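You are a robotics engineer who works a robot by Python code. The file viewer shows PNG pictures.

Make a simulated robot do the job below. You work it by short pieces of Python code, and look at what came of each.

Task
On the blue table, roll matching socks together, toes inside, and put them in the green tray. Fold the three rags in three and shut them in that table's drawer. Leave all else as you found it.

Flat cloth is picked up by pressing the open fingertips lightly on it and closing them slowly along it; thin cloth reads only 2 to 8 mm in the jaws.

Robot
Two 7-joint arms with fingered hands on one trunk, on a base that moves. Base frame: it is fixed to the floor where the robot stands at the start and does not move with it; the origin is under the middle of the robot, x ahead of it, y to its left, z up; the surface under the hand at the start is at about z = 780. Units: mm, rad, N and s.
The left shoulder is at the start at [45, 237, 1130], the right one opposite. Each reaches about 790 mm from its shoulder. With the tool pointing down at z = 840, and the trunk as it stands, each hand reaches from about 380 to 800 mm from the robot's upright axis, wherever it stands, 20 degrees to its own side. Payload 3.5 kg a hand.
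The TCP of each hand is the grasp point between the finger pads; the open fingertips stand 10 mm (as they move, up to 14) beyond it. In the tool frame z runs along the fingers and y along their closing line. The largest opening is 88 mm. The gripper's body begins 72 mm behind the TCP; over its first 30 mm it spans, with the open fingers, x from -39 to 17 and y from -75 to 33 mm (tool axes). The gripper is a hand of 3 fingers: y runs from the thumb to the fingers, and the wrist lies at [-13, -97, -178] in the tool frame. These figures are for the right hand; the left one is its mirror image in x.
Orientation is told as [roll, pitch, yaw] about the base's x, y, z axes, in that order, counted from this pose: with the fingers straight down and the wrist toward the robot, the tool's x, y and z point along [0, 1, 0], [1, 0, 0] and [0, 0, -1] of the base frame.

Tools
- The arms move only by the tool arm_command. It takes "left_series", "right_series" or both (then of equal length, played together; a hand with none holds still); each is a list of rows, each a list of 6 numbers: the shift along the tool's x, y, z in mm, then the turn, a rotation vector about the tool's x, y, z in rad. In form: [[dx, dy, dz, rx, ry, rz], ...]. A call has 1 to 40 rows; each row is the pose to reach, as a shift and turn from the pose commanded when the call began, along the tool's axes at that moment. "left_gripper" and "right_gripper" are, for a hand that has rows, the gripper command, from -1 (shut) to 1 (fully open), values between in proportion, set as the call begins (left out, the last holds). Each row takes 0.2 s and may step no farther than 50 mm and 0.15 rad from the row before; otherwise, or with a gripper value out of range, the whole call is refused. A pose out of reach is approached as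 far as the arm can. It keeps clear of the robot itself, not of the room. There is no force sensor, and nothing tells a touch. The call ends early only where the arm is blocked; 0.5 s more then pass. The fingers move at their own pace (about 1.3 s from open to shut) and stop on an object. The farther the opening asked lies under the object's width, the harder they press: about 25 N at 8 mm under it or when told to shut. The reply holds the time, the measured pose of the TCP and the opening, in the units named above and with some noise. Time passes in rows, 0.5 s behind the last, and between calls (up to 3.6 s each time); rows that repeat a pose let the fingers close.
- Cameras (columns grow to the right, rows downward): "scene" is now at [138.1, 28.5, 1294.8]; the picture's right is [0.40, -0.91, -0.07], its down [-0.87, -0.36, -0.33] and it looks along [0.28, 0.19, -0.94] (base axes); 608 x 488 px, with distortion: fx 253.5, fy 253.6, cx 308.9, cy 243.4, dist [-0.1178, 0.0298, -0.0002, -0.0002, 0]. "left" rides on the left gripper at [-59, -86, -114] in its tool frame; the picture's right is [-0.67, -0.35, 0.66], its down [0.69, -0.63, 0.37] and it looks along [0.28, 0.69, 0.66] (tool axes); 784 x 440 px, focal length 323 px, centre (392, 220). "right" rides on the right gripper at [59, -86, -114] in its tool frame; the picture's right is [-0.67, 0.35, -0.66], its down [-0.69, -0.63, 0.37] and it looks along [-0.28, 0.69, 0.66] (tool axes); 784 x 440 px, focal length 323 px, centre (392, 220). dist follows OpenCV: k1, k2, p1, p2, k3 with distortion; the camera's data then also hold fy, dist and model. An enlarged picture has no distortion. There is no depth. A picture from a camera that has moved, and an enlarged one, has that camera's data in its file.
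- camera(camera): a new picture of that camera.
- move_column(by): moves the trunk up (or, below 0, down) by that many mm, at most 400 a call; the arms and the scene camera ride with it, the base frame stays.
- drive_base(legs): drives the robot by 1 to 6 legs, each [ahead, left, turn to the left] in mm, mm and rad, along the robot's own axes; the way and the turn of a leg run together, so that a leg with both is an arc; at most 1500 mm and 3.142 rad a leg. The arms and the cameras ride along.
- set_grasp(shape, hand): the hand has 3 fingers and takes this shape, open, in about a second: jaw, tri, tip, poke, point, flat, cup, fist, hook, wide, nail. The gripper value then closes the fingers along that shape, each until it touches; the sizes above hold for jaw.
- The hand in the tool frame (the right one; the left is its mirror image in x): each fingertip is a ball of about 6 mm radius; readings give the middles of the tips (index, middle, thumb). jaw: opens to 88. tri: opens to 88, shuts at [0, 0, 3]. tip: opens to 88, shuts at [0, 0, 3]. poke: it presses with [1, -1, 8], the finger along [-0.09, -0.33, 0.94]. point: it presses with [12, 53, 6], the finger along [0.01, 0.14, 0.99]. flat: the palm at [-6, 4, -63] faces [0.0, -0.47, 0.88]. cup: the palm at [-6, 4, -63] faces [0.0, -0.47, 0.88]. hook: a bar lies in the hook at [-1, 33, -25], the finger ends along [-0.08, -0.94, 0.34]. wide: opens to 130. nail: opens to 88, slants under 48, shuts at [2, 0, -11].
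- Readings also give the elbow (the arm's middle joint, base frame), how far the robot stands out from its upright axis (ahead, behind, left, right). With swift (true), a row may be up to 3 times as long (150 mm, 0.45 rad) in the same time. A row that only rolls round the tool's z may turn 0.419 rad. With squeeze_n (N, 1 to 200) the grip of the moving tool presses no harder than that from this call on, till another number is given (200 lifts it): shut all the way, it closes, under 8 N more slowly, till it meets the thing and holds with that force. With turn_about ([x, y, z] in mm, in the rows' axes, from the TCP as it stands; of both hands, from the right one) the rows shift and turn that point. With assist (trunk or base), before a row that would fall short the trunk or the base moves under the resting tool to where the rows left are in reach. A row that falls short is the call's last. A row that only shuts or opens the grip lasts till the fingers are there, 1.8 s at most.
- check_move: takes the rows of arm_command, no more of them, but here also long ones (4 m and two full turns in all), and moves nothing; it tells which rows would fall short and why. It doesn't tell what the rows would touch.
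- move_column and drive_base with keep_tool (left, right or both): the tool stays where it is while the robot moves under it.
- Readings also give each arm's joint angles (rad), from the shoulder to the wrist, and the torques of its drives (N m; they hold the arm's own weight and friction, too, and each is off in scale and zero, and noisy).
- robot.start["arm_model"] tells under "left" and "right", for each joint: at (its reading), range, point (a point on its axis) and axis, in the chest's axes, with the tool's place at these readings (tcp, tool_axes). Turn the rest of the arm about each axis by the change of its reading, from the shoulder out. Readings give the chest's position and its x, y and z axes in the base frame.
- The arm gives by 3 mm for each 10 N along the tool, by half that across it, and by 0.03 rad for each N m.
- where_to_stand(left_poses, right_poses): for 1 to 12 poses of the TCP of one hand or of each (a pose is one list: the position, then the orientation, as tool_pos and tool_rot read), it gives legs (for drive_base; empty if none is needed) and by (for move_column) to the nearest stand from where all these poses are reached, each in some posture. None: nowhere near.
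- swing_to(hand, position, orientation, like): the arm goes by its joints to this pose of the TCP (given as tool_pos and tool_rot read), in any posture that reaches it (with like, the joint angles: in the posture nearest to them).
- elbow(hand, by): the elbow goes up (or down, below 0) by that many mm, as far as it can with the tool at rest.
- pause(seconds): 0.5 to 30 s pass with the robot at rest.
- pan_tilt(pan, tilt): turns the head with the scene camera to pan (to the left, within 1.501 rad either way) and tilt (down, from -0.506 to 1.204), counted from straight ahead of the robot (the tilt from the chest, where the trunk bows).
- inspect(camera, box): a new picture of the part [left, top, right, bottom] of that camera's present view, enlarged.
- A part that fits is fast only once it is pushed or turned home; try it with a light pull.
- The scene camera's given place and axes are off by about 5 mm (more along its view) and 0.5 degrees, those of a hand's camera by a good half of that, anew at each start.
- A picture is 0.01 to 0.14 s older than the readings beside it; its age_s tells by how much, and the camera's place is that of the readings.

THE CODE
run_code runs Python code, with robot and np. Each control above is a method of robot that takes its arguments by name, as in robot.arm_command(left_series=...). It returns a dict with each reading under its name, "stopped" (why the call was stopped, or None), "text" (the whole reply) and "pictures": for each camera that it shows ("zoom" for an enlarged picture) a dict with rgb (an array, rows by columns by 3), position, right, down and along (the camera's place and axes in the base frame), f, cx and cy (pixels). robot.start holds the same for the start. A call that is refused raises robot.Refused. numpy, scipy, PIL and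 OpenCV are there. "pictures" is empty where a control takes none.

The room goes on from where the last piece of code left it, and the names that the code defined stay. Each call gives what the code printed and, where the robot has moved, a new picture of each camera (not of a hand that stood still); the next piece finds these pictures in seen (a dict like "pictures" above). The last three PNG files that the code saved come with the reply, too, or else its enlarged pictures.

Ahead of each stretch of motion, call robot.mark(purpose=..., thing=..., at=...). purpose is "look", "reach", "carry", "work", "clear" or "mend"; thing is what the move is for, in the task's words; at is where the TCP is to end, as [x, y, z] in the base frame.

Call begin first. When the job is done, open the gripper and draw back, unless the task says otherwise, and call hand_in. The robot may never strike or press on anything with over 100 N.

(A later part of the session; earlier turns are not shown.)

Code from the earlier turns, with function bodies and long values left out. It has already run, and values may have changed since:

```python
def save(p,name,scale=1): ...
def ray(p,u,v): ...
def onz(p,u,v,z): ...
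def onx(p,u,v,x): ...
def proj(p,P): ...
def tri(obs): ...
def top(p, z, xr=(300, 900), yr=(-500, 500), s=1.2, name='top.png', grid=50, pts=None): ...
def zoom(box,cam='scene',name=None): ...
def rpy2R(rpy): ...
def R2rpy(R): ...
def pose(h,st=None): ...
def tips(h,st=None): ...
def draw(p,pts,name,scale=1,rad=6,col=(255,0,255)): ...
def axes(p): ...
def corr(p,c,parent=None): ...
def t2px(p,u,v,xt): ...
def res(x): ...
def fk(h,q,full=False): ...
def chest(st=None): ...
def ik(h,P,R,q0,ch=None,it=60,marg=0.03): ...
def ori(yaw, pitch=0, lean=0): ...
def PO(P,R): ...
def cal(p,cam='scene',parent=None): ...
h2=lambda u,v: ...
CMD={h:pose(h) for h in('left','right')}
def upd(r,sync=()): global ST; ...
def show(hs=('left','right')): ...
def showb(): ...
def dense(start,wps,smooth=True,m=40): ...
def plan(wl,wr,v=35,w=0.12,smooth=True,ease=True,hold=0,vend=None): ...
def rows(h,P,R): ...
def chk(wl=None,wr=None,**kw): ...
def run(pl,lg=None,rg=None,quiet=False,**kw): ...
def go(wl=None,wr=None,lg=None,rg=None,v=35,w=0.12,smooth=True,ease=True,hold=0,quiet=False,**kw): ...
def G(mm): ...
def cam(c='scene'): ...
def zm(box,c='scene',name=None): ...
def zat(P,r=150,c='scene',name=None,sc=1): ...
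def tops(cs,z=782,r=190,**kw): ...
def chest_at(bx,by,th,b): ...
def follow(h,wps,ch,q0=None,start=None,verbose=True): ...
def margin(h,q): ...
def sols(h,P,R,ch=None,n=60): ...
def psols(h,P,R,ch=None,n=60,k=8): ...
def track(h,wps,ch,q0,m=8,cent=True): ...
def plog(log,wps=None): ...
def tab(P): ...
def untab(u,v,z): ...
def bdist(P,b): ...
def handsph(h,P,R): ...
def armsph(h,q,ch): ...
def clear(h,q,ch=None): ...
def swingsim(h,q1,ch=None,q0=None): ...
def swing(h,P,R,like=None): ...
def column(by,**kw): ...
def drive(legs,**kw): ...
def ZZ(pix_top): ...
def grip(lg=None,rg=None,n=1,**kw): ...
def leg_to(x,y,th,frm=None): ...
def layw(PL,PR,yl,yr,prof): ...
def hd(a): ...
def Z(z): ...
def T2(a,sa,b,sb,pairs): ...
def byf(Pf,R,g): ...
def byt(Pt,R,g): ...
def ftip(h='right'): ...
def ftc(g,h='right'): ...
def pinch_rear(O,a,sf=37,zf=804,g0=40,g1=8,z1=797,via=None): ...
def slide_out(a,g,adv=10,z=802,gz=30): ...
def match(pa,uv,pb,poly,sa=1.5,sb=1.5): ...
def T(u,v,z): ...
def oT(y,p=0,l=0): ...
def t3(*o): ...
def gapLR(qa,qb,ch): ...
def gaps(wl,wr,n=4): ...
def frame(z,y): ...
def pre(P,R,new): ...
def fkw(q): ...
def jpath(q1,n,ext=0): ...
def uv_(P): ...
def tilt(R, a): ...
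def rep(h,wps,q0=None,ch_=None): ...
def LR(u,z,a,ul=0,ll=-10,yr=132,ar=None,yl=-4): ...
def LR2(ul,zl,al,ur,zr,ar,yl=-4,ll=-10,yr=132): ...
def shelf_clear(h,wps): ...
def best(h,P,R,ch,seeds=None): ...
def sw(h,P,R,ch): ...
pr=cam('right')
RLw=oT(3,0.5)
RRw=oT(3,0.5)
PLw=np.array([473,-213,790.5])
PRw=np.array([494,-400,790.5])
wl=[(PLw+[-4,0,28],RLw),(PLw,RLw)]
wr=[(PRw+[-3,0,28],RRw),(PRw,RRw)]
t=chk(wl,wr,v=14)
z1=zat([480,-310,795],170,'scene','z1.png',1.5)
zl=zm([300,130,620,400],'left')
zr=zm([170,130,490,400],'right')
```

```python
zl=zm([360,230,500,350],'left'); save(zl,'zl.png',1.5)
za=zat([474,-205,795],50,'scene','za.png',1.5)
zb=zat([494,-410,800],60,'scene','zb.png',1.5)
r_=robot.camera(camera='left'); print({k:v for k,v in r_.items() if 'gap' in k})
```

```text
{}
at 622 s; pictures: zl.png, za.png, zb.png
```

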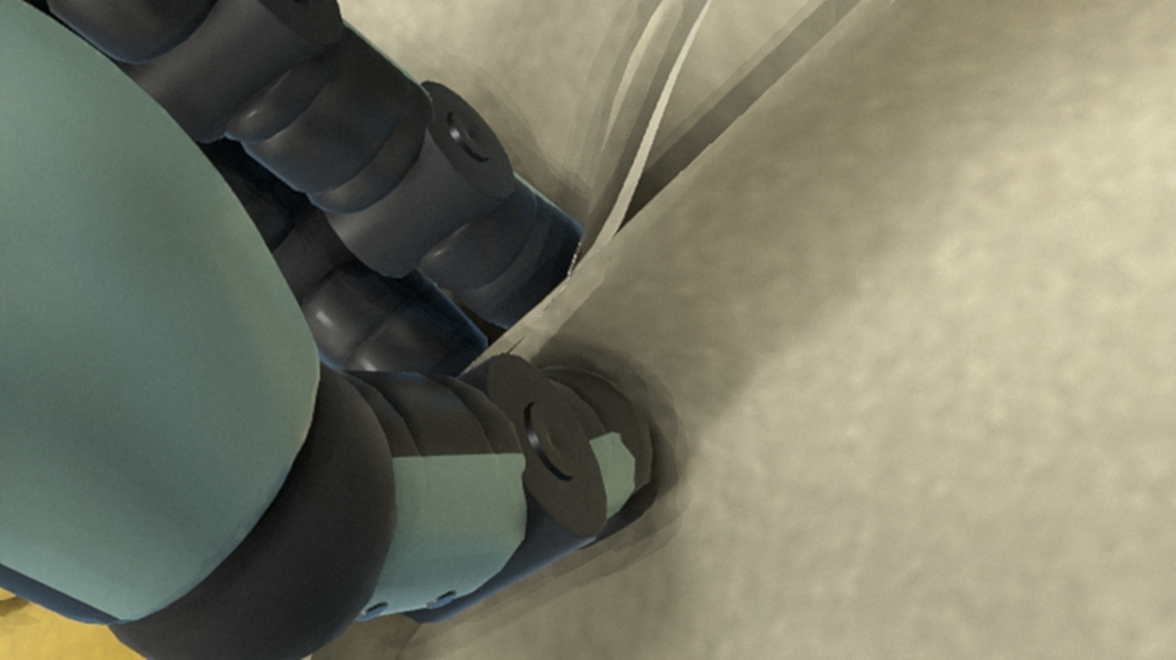

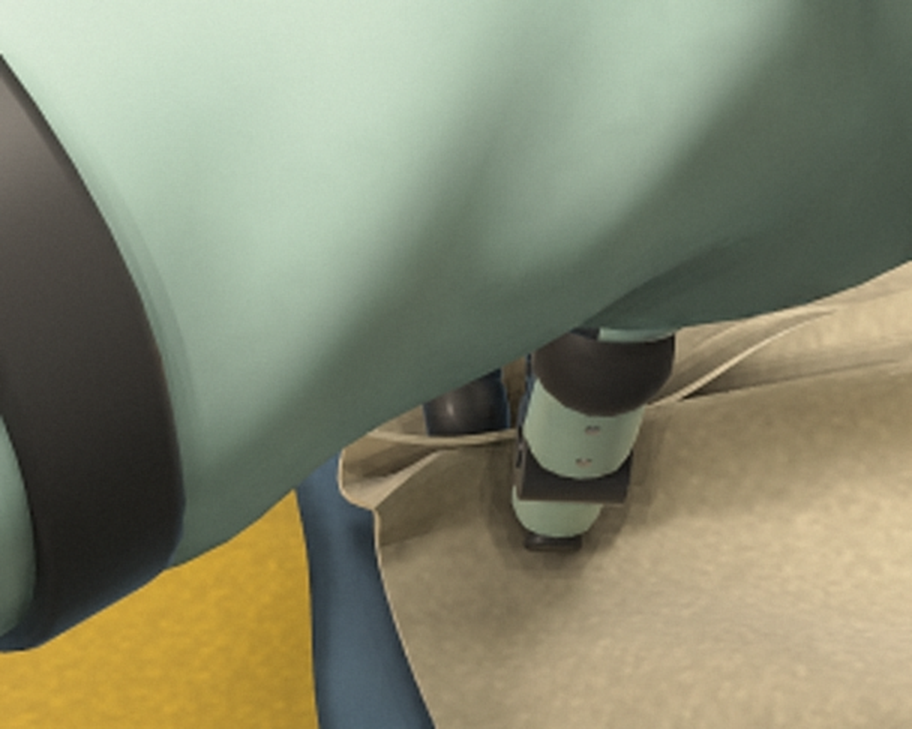

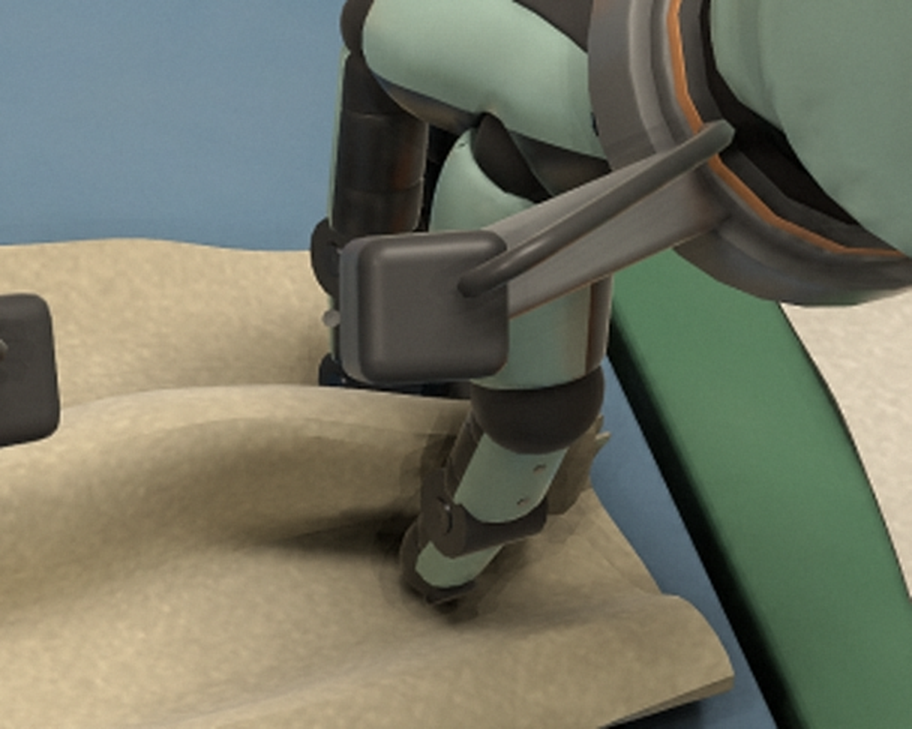

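```python
grip(lg=-1,rg=-1,squeeze_n=20)
PL_,PR_=CMD['left'][0],CMD['right'][0]
wl=[(PL_+[0,0,40],RLw),(PL_+[-10,0,105],oT(2,2))]; wr=[(PR_+[-3,-1,40],RRw),(PR_+[-22,-3,105],oT(2,2))]
robot.mark(purpose='work',thing='white rag',at=[float(x) for x in wl[-1][0]])
go(wl,wr,v=14)
z1=zat([470,-310,850],170,'scene','z1.png',1.5)
pl=cam('left'); save(pl,'l.png',1.5); pr=cam('right'); save(pr,'r.png',1.5)
```

```text
left [ 473.8 -213.6  792. ] rpy [ 0. -1.  6.] err [ 0.8 -0.6  2.1] [ 0.003 -0.002 -0.001] gap 0.0 elbow [200.0, 21.0, 972.0] q [ 1.34  0.14 -0.88  0.98  0.82 -1.6   1.64]
right [ 494.1 -399.8  790.9] rpy [-0. -0.  6.] err [0.1 0.2 1. ] [-0.003  0.006 -0.   ] gap 0.7 elbow [137.9, -544.0, 1004.0] q [ 1.21  0.82 -0.98  1.24  1.22 -1.06  0.86]
dt 2.0
left [ 463.1 -213.5  892.7] rpy [ 0. -2.  4.] err [ 0.1 -0.5 -2.2] [ 0.002 -0.002 -0.004] gap 0.0 elbow [215.0, 33.0, 997.0] q [ 1.4   0.2  -0.76  1.22  0.99 -1.95  1.74]
right [ 472.3 -402.9  893.2] rpy [-0. -2.  5.] err [ 0.3  0.1 -1.7] [-0.003  0.002 -0.002] gap 0.0 elbow [126.0, -578.0, 1051.0] q [ 1.29  1.   -0.92  1.52  1.35 -1.3   1.04]
at 626 s; pictures: scene, right, left, z1.png, l.png, r.png
```

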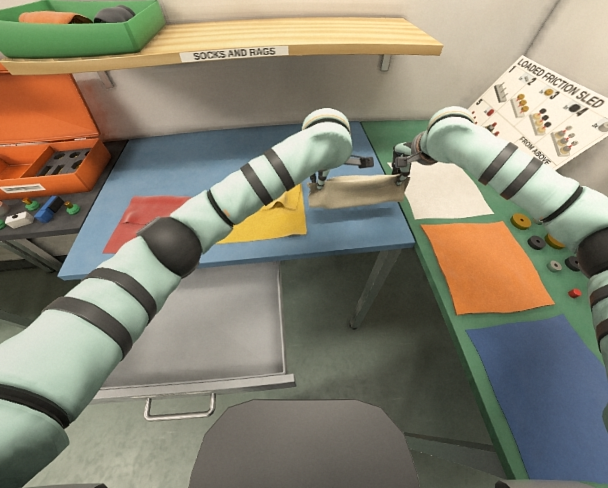

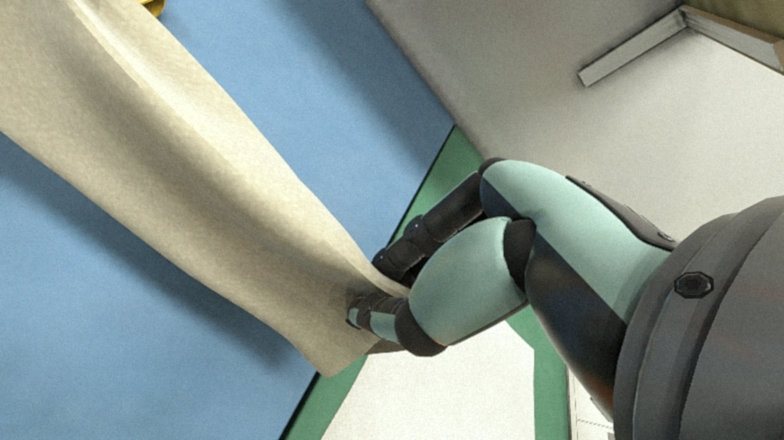

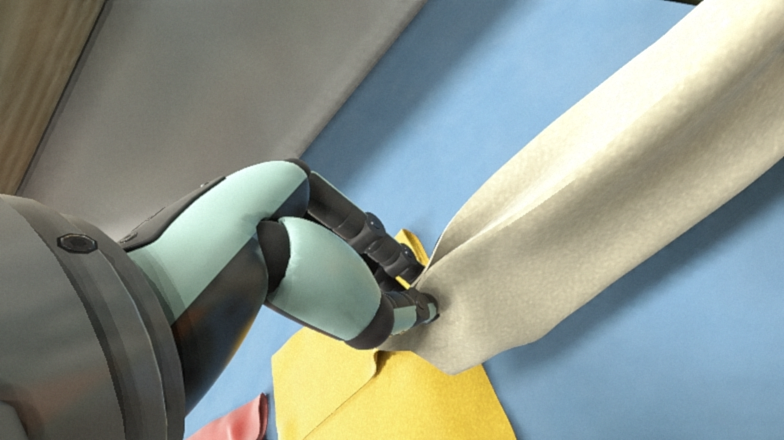

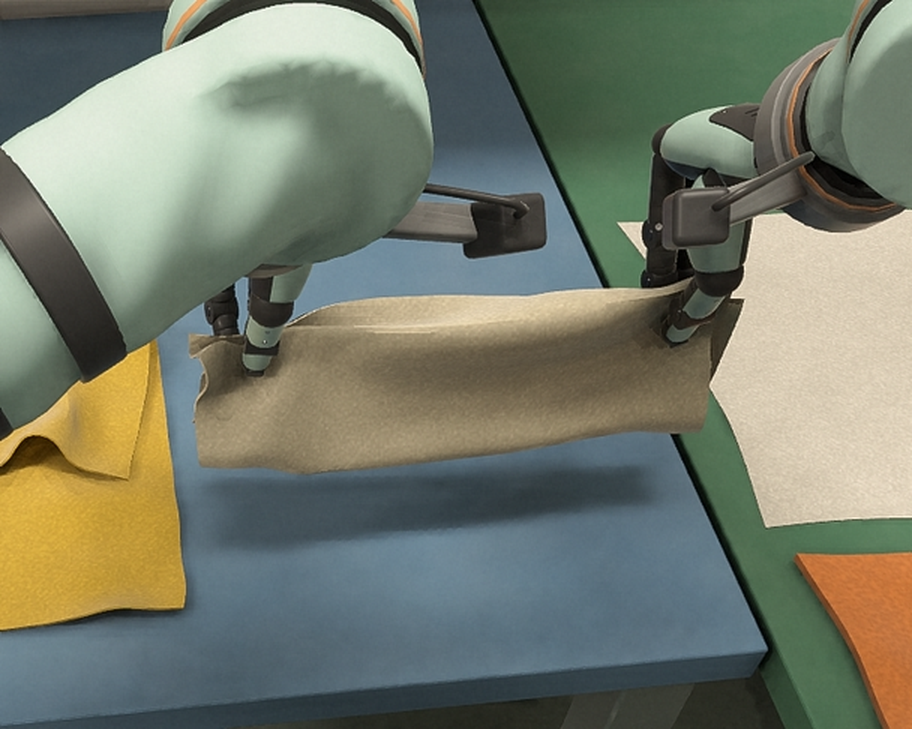

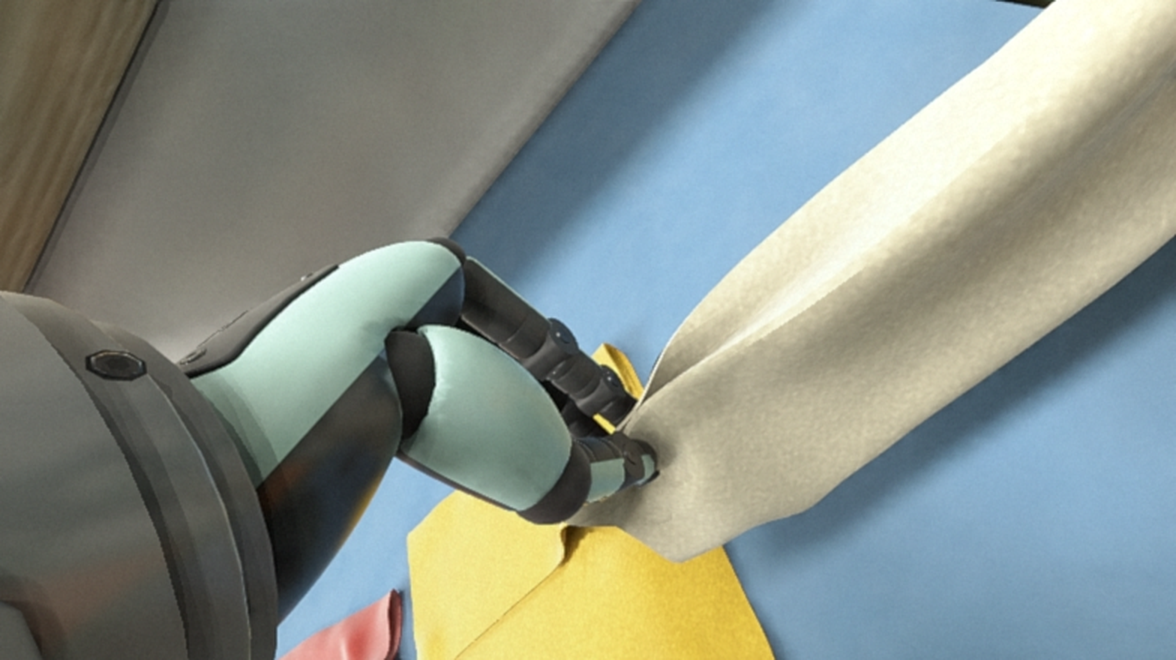

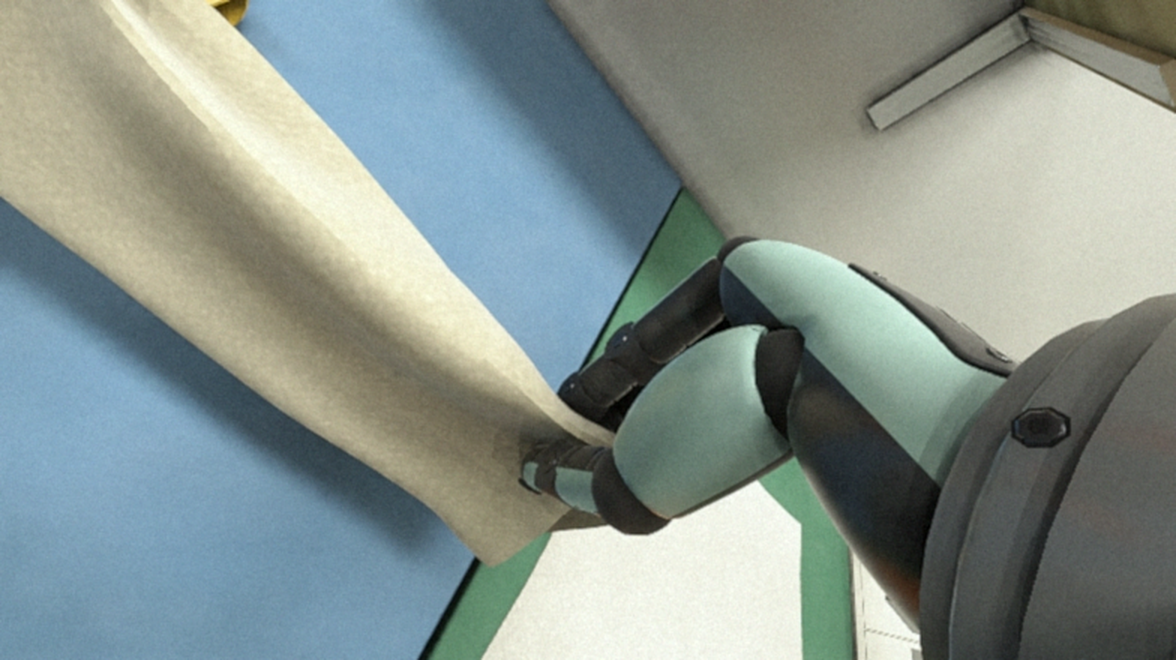

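```python
for n,o in [('BL',[(z1,200,465),(pl,680,562)]),('BL2',[(z1,305,473),(pl,812,506)]),('BR',[(z1,703,432),(pr,492,567)])]:
    P,e=t3(*o); print(n,P.round(0),np.round(e,1))
NB=(-225,30,0.047)
b_now=-28
ch2=chest_at(*NB,b_now); print(chest_at(-170.8,-140.2,-0.069,b_now)[0],chest()[0])
vL,vR=148,-42
def DW(u,z,p,yl=0,yr=0,ll=0,lr=0): return (T(u,vL,z),oT(yl,p,ll)),(T(u,vR,z),oT(yr,p,lr))
S_=[DW(-195,880,-8),DW(-222,790,-18),DW(-222,738,-25),DW(-190,700,-28),DW(-168,680,-28),DW(-130,680,-10)]
pL=pre(*S_[0][0],NB); pR=pre(*S_[0][1],NB)
wl=[((CMD['left'][0]+pL[0])/2+[0,0,15],oT(-2,-2)),pL]; wr=[((CMD['right'][0]+pR[0])/2+[0,0,15],oT(-2,-2)),pR]
La=rep('left',wl); Lb=rep('right',wr); t=chk(wl,wr,v=30); print(gaps(wl,wr))
rep('left',[s[0] for s in S_],La[-1][3],ch2); rep('right',[s[1] for s in S_],Lb[-1][3],ch2);
```

```text
BL [ 434. -190.  841.] [1.8 1.8]
BL2 [ 430. -239.  835.] [1. 1.]
BR [ 452. -438.  825.] [0.2 0.2]
[-131.616 -141.906 1090.9  ] [-136.6 -141.4 1094.4]
left [ -11. -140.  902.] e 0.0 0.0 margin 0.42 q [ 1.26  0.51 -0.86  1.95  1.55 -2.45  2.29] wrist [ 238. -135. 1084.] elbow [212. 133. 981.]
left [-141.  -67.  880.] e 0.3 0.0 margin 0.03 q [ 1.15  0.73 -0.94  2.48  1.96 -2.7   2.78] wrist [ 125.  -62. 1070.] elbow [190. 202. 976.]
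right [ -22. -329.  902.] e 0.0 0.0 margin 0.38 q [ 1.3   1.13 -1.01  2.13  1.44 -1.68  1.73] wrist [ 236. -350. 1084.] elbow [ 106. -606. 1069.]
right [-163. -256.  880.] e 7.1 0.014 margin 0.03 q [ 1.04  0.72 -0.82  2.48  2.04 -2.83  2.78] wrist [ 119. -273. 1069.] elbow [ 122. -536.  953.]
12 rows: every row is in reach
left fingertips at the last pose, as now bent (base frame): [[193.0, -84.0, 876.0], [193.0, -69.0, 875.0], [180.0, -78.0, 878.0]]
right fingertips at the last pose, as now bent (base frame): [[177.0, -263.0, 879.0], [177.0, -276.0, 879.0], [165.0, -267.0, 880.0]]
([20, 20, 20, 20, 20, 20, 20, 20, 20, 20, 19, 16], [190, 190, 190, 190, 190, 190, 190, 190, 190, 190, 190, 190])
left [-195.  148.  880.] e 3.5 0.007 margin 0.03 q [ 1.14  0.7  -0.91  2.48  2.08 -2.83  2.89] wrist [  64.  140. 1069.] elbow [ 99. 405. 965.]
left [-222.  148.  790.] e 0.2 0.0 margin 0.11 q [ 1.08  0.78 -1.18  2.41  1.56 -2.23  2.49] wrist [ 66. 142. 989.] elbow [ 80. 427. 957.]
left [-222.  148.  738.] e 0.1 0.0 margin 0.26 q [ 1.14  0.8  -1.36  2.25  1.42 -1.87  2.29] wrist [ 91. 143. 940.] elbow [ 86. 429. 970.]
left [-190.  148.  700.] e 0.1 0.0 margin 0.47 q [ 1.18  0.78 -1.43  2.04  1.37 -1.65  2.09] wrist [133. 146. 902.] elbow [ 93. 421. 972.]
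left [-168.  148.  680.] e 0.0 0.0 margin 0.59 q [ 1.21  0.75 -1.48  1.92  1.34 -1.53  1.99] wrist [155. 147. 882.] elbow [ 99. 413. 975.]
left [-130.  148.  680.] e 0.2 0.001 margin 0.54 q [ 1.2   0.75 -1.55  1.98  0.97 -1.56  2.18] wrist [131. 145. 872.] elbow [ 97. 413. 971.]
right [-195.  -42.  880.] e 10.5 0.021 margin 0.03 q [ 1.08  0.73 -0.84  2.48  2.08 -2.83  2.81] wrist [  82.  -66. 1070.] elbow [ 122. -327.  956.]
right [-222.  -42.  790.] e 0.3 0.0 margin 0.07 q [ 1.01  0.83 -1.12  2.44  1.54 -2.23  2.43] wrist [ 76. -73. 989.] elbow [ 100. -357.  951.]
right [-222.  -42.  738.] e 0.1 0.0 margin 0.23 q [ 1.1   0.86 -1.33  2.28  1.4  -1.87  2.24] wrist [101. -72. 940.] elbow [ 110. -357.  969.]
right [-190.  -42.  700.] e 0.1 0.0 margin 0.44 q [ 1.14  0.84 -1.41  2.07  1.36 -1.64  2.05] wrist [144. -70. 903.] elbow [ 118. -347.  972.]
right [-168.  -42.  680.] e 0.0 0.0 margin 0.56 q [ 1.17  0.81 -1.46  1.95  1.33 -1.52  1.96] wrist [166. -69. 883.] elbow [ 125. -338.  974.]
right [-130.  -42.  680.] e 0.2 0.0 margin 0.51 q [ 1.16  0.81 -1.52  2.    0.95 -1.54  2.14] wrist [141. -70. 872.] elbow [ 123. -339.  971.]
at 626 s; pictures: scene
```

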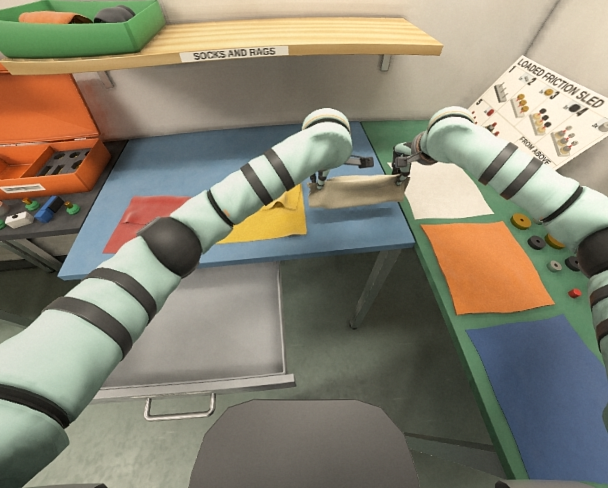

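```python
za=zat([472,-430,865],60,'scene','za.png',1.5)
zr=zm([290,270,450,400],'right'); save(zr,'zr.png',1.5)
zb=zat([462,-195,870],60,'scene','zb.png',1.5)
```

```text
at 626 s; pictures: za.png, zr.png, zb.png
```

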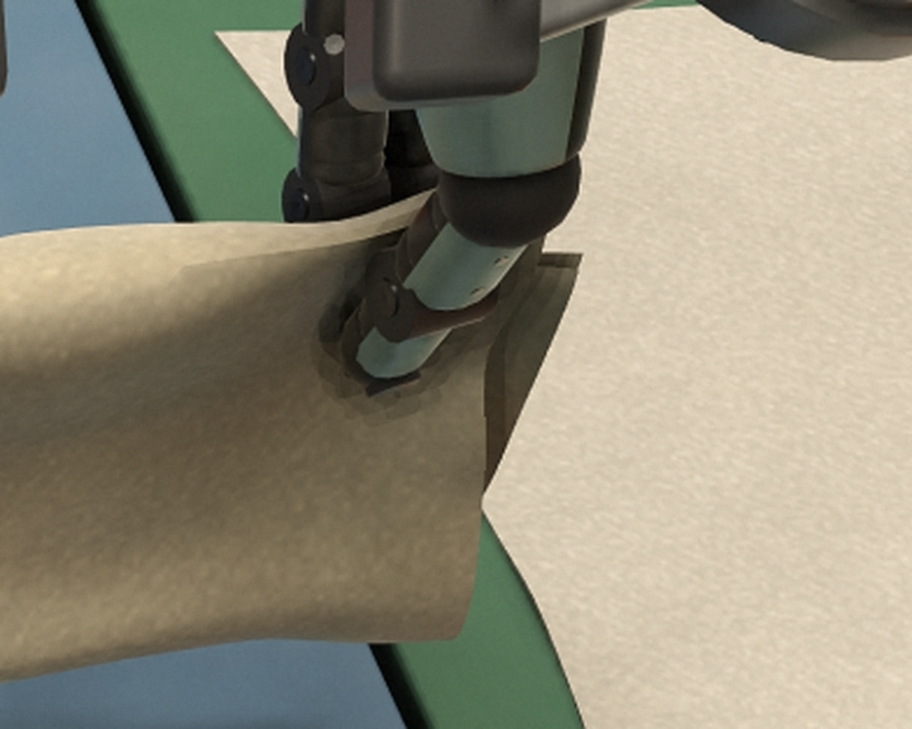

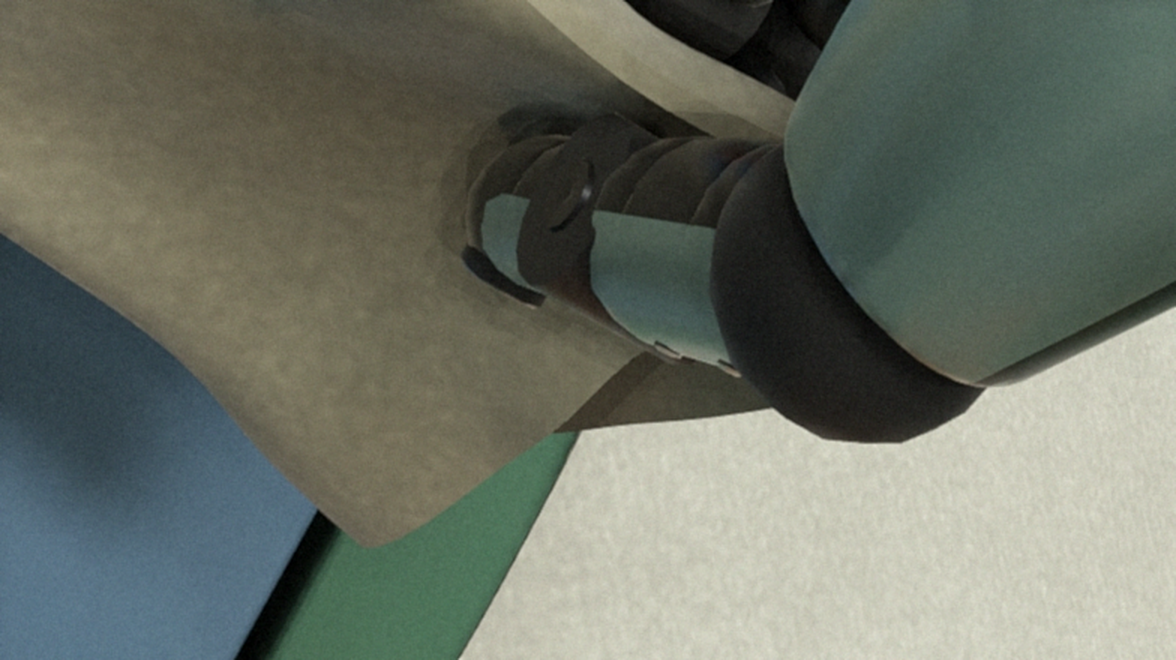

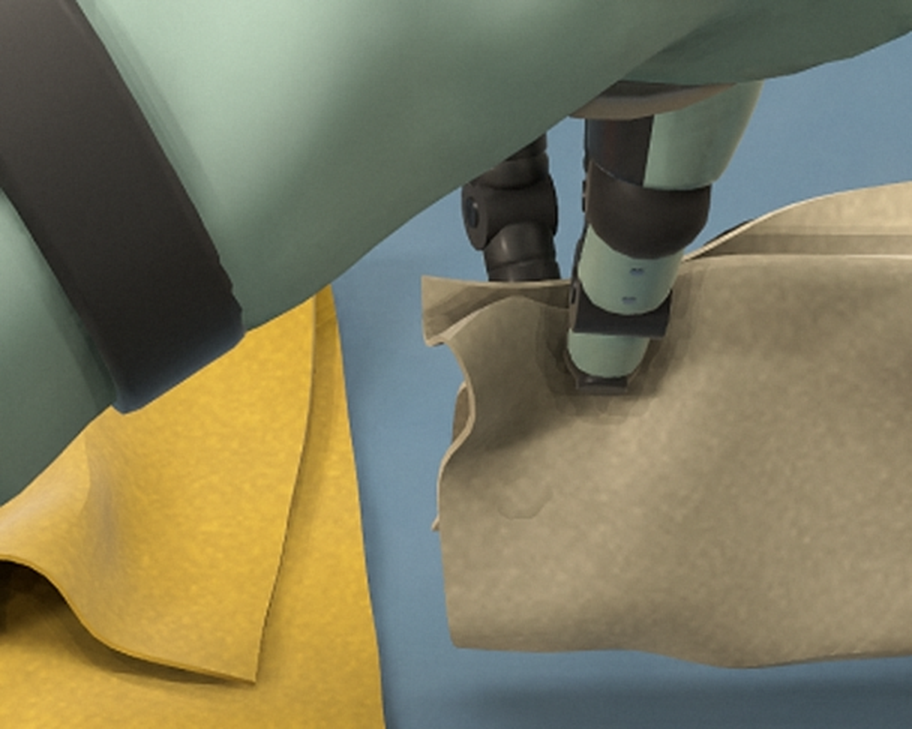

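```python
vL,vR=140,-50
S_=[DW(-125,872,0),DW(-195,800,-8,lr=-2),DW(-226,742,-22,lr=-3),DW(-212,718,-26,lr=-3),DW(-190,698,-28,lr=-3),DW(-168,681,-28,lr=-3)]
NB=(-228,25,0.047); ch2=chest_at(*NB,-26)
pL=pre(*S_[0][0],NB); pR=pre(*S_[0][1],NB)
wl=[((CMD['left'][0]+pL[0])/2+[0,0,8],oT(-2,0)),pL]; wr=[((CMD['right'][0]+pR[0])/2+[0,0,8],oT(-2,0)),pR]
La=rep('left',wl); Lb=rep('right',wr); t=chk(wl,wr,v=28); print(gaps(wl,wr))
rep('left',[s[0] for s in S_],La[-1][3],ch2); rep('right',[s[1] for s in S_],Lb[-1][3],ch2)
# belly corner vs handle on the way
lg=leg_to(*NB); print(lg)
if 'short' not in t:
    robot.mark(purpose='carry',thing='white rag',at=[float(x) for x in S_[-1][0][0]])
    go(wl,wr,v=28)
    drive([lg])
```

```text
left [  26. -146.  891.] e 0.0 0.0 margin 0.57 q [ 1.23  0.47 -0.82  1.83  1.34 -2.29  2.07] wrist [ 268. -139. 1069.] elbow [208. 124. 970.]
left [-69. -78. 872.] e 0.2 0.001 margin 0.2 q [ 1.18  0.78 -1.    2.32  1.47 -2.29  2.34] wrist [ 172.  -68. 1050.] elbow [191. 212. 990.]
right [  15. -335.  891.] e 0.0 0.0 margin 0.51 q [ 1.27  1.07 -1.    2.01  1.34 -1.6   1.62] wrist [ 267. -354. 1069.] elbow [ 113. -597. 1055.]
right [ -91. -267.  872.] e 0.0 0.0 margin 0.15 q [ 1.33  0.96 -1.18  2.37  1.41 -2.03  2.31] wrist [ 157. -283. 1050.] elbow [ 136. -570. 1047.]
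10 rows: every row is in reach
left fingertips at the last pose, as now bent (base frame): [[266.0, -92.0, 868.0], [266.0, -77.0, 867.0], [253.0, -86.0, 868.0]]
right fingertips at the last pose, as now bent (base frame): [[250.0, -272.0, 870.0], [250.0, -285.0, 870.0], [237.0, -275.0, 869.0]]
([20, 20, 20, 20, 20, 20, 20, 20, 20, 20], [190, 190, 190, 190, 190, 190, 190, 190, 190, 190])
left [-125.  140.  872.] e 0.0 0.0 margin 0.18 q [ 1.26  0.82 -1.08  2.34  1.47 -2.22  2.38] wrist [ 104.  136. 1050.] elbow [ 101.  421. 1011.]
left [-195.  140.  800.] e 0.2 0.0 margin 0.11 q [ 1.16  0.79 -1.27  2.41  1.39 -2.19  2.51] wrist [ 60. 134. 990.] elbow [ 88. 420. 978.]
left [-226.  140.  742.] e 0.1 0.0 margin 0.24 q [ 1.14  0.79 -1.38  2.28  1.37 -1.91  2.35] wrist [ 77. 135. 943.] elbow [ 83. 421. 969.]
left [-212.  140.  718.] e 0.0 0.0 margin 0.37 q [ 1.17  0.78 -1.43  2.15  1.36 -1.74  2.21] wrist [105. 136. 920.] elbow [ 88. 418. 975.]
left [-190.  140.  698.] e 0.0 0.0 margin 0.5 q [ 1.19  0.76 -1.45  2.01  1.36 -1.62  2.07] wrist [134. 138. 900.] elbow [ 92. 412. 976.]
left [-168.  140.  681.] e 0.0 0.0 margin 0.61 q [ 1.2   0.74 -1.48  1.9   1.34 -1.53  1.98] wrist [156. 139. 883.] elbow [ 96. 404. 975.]
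right [-125.  -50.  872.] e 0.0 0.0 margin 0.13 q [ 1.35  0.97 -1.19  2.38  1.42 -2.03  2.33] wrist [ 114.  -79. 1050.] elbow [ 132. -366. 1050.]
right [-195.  -50.  800.] e 0.2 0.0 margin 0.07 q [ 1.24  0.89 -1.36  2.44  1.37 -2.1   2.5 ] wrist [ 70. -75. 990.] elbow [ 126. -356. 1007.]
right [-226.  -50.  742.] e 0.1 0.0 margin 0.21 q [ 1.14  0.84 -1.38  2.3   1.4  -1.95  2.34] wrist [ 86. -70. 944.] elbow [ 114. -354.  976.]
right [-212.  -50.  718.] e 0.0 0.0 margin 0.34 q [ 1.15  0.83 -1.41  2.17  1.39 -1.8   2.2 ] wrist [115. -69. 921.] elbow [ 116. -351.  976.]
right [-190.  -50.  698.] e 0.0 0.0 margin 0.48 q [ 1.16  0.81 -1.43  2.04  1.38 -1.68  2.07] wrist [144. -67. 901.] elbow [ 120. -344.  976.]
right [-168.  -50.  681.] e 0.0 0.0 margin 0.59 q [ 1.18  0.78 -1.46  1.92  1.36 -1.59  1.98] wrist [166. -66. 884.] elbow [ 125. -335.  976.]
[np.float64(-58.94675275909134), np.float64(164.6542187730475), 0.116]
left [267.5 -87.6 870.2] rpy [ 0. -0. -4.] err [-0.2  0.1 -1.8] [ 0.002 -0.002 -0.004] gap 0.0 elbow [175.0, 200.0, 947.0] q [ 1.05  0.68 -0.86  2.32  1.5  -2.48  2.33]
right [ 256.  -275.7  871. ] rpy [-0.  0. -4.] err [ 1.4  1.5 -1. ] [-0.003  0.004 -0.002] gap 0.0 elbow [136.0, -567.0, 1051.0] q [ 1.34  0.97 -1.18  2.37  1.42 -2.03  2.31]
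base [-229.5, 29.2, 0.05] chest [-195.0, 31.0, 1094.4] 12.0 travel [-175.0, 280.0] out [470.0, 250.0, 430.0, 470.0] head [0.002, 0.749] t 631.0
left [201.4 129.8 870.1] rpy [ 0. -0.  2.] err [0. 0. 0.] [0. 0. 0.] gap 0.0 elbow [76.0, 404.0, 947.0] q [ 1.05  0.68 -0.86  2.32  1.5  -2.48  2.33]
right [211.4 -58.6 871.6] rpy [-0.  0.  3.] err [0. 0. 0.] [0. 0. 0.] gap 0.0 elbow [126.0, -363.0, 1051.0] q [ 1.34  0.97 -1.18  2.37  1.42 -2.03  2.31]
at 631 s; pictures: scene, right, left
```

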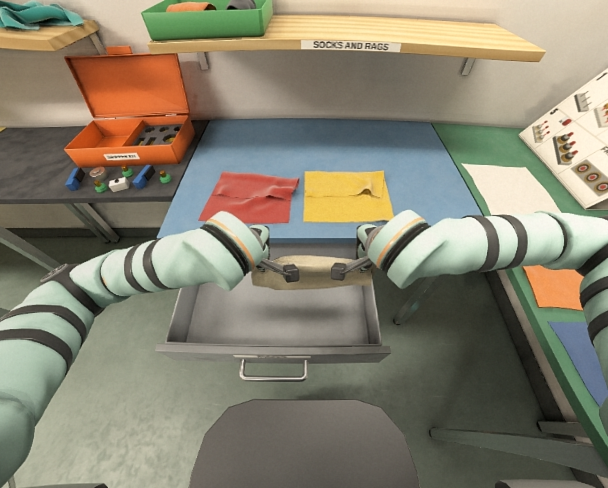

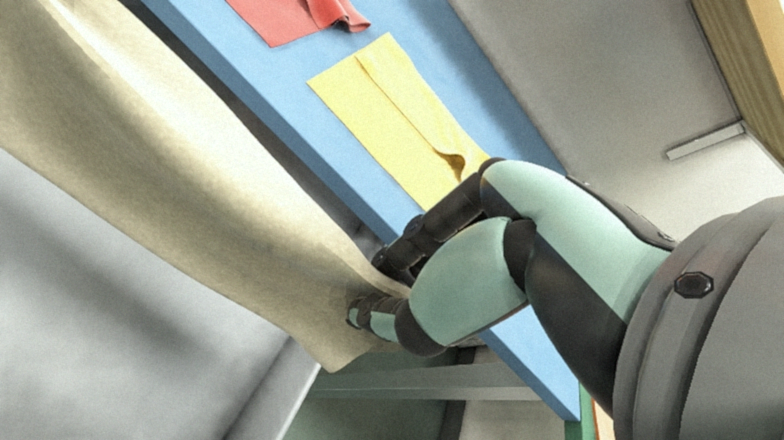

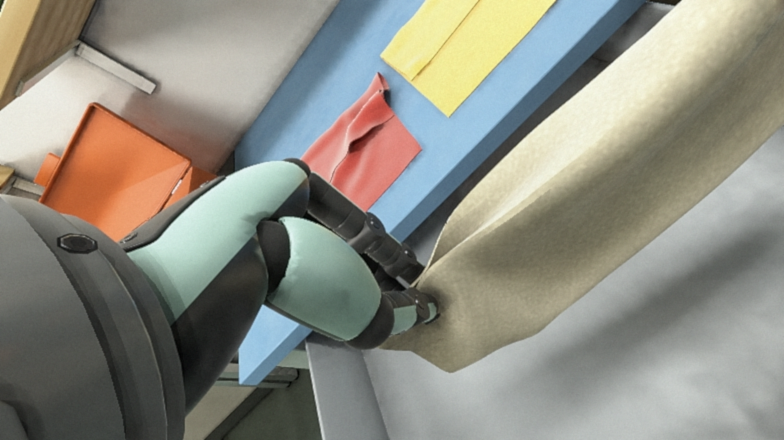

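```python
zd=zat([160,120,700],260,'scene','za.png',1.5)
zy=zat([480,-58,785],165,'scene'); top([zy],784,xr=(340,640),yr=(-210,100),s=2.8,grid=50,name='top.png')
zrd=zat([470,222,785],165,'scene'); top([zrd],784,xr=(340,640),yr=(60,370),s=2.8,grid=50,name='top2.png')
```

```text
at 631 s; pictures: za.png, top.png, top2.png
```

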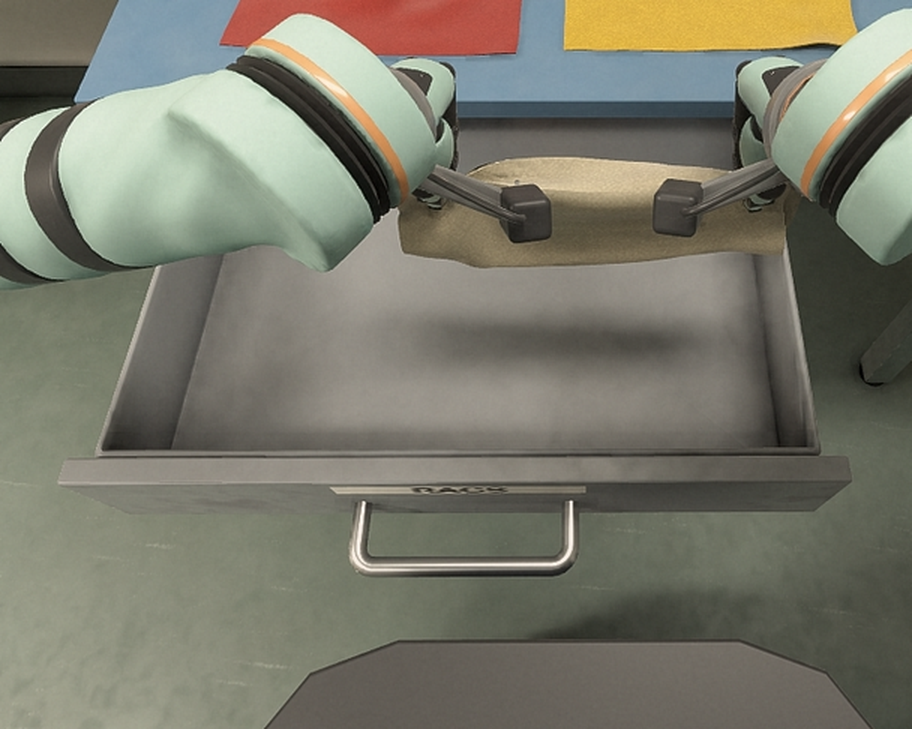

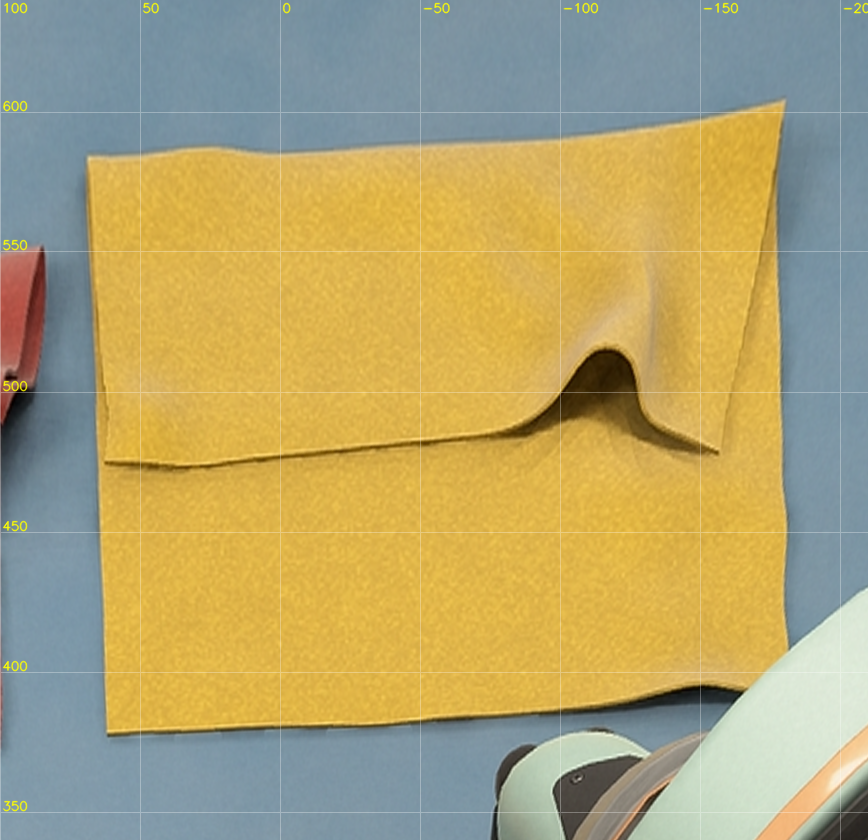

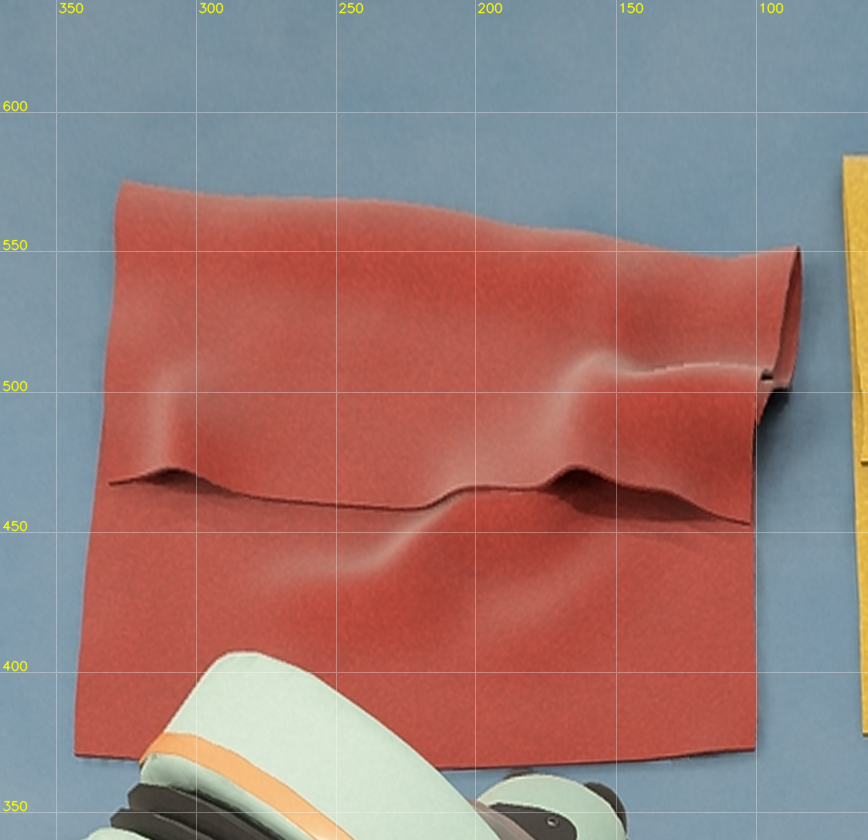

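```python
for z in (748,744,740): print(z,'rim in',[uv_(onz(zd,u/1.5,v/1.5,z)) for u,v in [(102,450),(161,267),(816,448),(789,256)]])
for z in (650,655,660,665): print(z,'floor',[uv_(onz(zd,u/1.5,v/1.5,z)) for u,v in [(172,447),(222,257),(778,445),(753,256)]])
print('front',[uv_(onz(zd,u/1.5,v/1.5,751)) for u,v in [(58,484),(851,481),(63,459),(848,457)]])
print('belly',onz(zd,570/1.5,641/1.5,690).round(0),'bar',uv_(onz(zd,460/1.5,567/1.5,690)))
wl=[s[0] for s in S_[1:]]; wr=[s[1] for s in S_[1:]]
t=chk(wl,wr,v=16,w=.1); print(gaps(wl,wr))
```

```text
748 rim in [array([-253.,  355.,  748.]), array([-128.,  355.,  748.]), array([-254.,  -98.,  748.]), array([-120., -101.,  748.])]
744 rim in [array([-252.,  357.,  744.]), array([-126.,  357.,  744.]), array([-253.,  -99.,  744.]), array([-118., -102.,  744.])]
740 rim in [array([-251.,  360.,  740.]), array([-124.,  360.,  740.]), array([-252., -100.,  740.]), array([-116., -103.,  740.])]
650 floor [array([-228.,  358.,  650.]), array([-72., 360., 650.]), array([-228.,  -97.,  650.]), array([-72., -98., 650.])]
655 floor [array([-229.,  356.,  655.]), array([-75., 358., 655.]), array([-229.,  -96.,  655.]), array([-74., -97., 655.])]
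660 floor [array([-230.,  353.,  660.]), array([-77., 355., 660.]), array([-231.,  -95.,  660.]), array([-77., -96., 660.])]
665 floor [array([-232.,  351.,  665.]), array([-79., 353., 665.]), array([-232.,  -93.,  665.]), array([-79., -95., 665.])]
front [array([-274.,  374.,  751.]), array([-274., -115.,  751.]), array([-259.,  376.,  751.]), array([-260., -116.,  751.])]
belly [-23.  36. 690.] bar [-313.  131.  690.]
17 rows: every row is in reach
left fingertips at the last pose, as now bent (base frame): [[158.0, 120.0, 680.0], [156.0, 135.0, 679.0], [145.0, 124.0, 686.0]]
right fingertips at the last pose, as now bent (base frame): [[163.0, -61.0, 683.0], [163.0, -74.0, 681.0], [151.0, -65.0, 687.0]]
([18, 18, 17, 16, 15, 13, 13, 13, 13, 13], [189, 189, 190, 190, 190, 190, 190, 190, 190, 190])
at 631 s; pictures: scene
```

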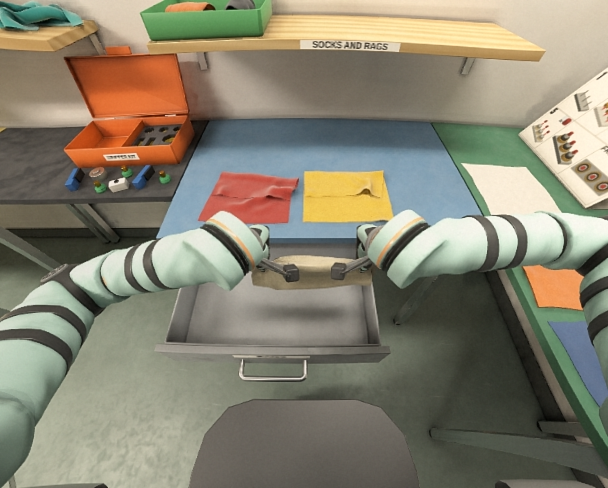

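```python
robot.mark(purpose='carry',thing='white rag',at=[float(x) for x in wl[-1][0]])
go(wl,wr,v=16,w=.1)
z1=zat([150,40,670],170,'scene','z1.png',1.5)
pl=cam('left'); save(pl,'l.png',1.5); pr=cam('right'); save(pr,'r.png',1.5)
```

```text
left [158.7 125.  681.2] rpy [ 0. 28.  3.] err [ 0.1 -0.9  0.2] [ 0.002 -0.002 -0.003] gap 0.0 elbow [14.0, 388.0, 869.0] q [ 0.76  0.55 -0.93  1.88  1.28 -2.01  1.83]
right [168.4 -64.7 680.6] rpy [-3. 28.  1.] err [ 0.9 -0.8 -0.4] [0.005 0.001 0.001] gap 0.0 elbow [101.0, -341.0, 952.0] q [ 1.06  0.77 -1.31  1.92  1.35 -1.7   1.92]
at 635 s; pictures: scene, right, left, z1.png, l.png, r.png
```

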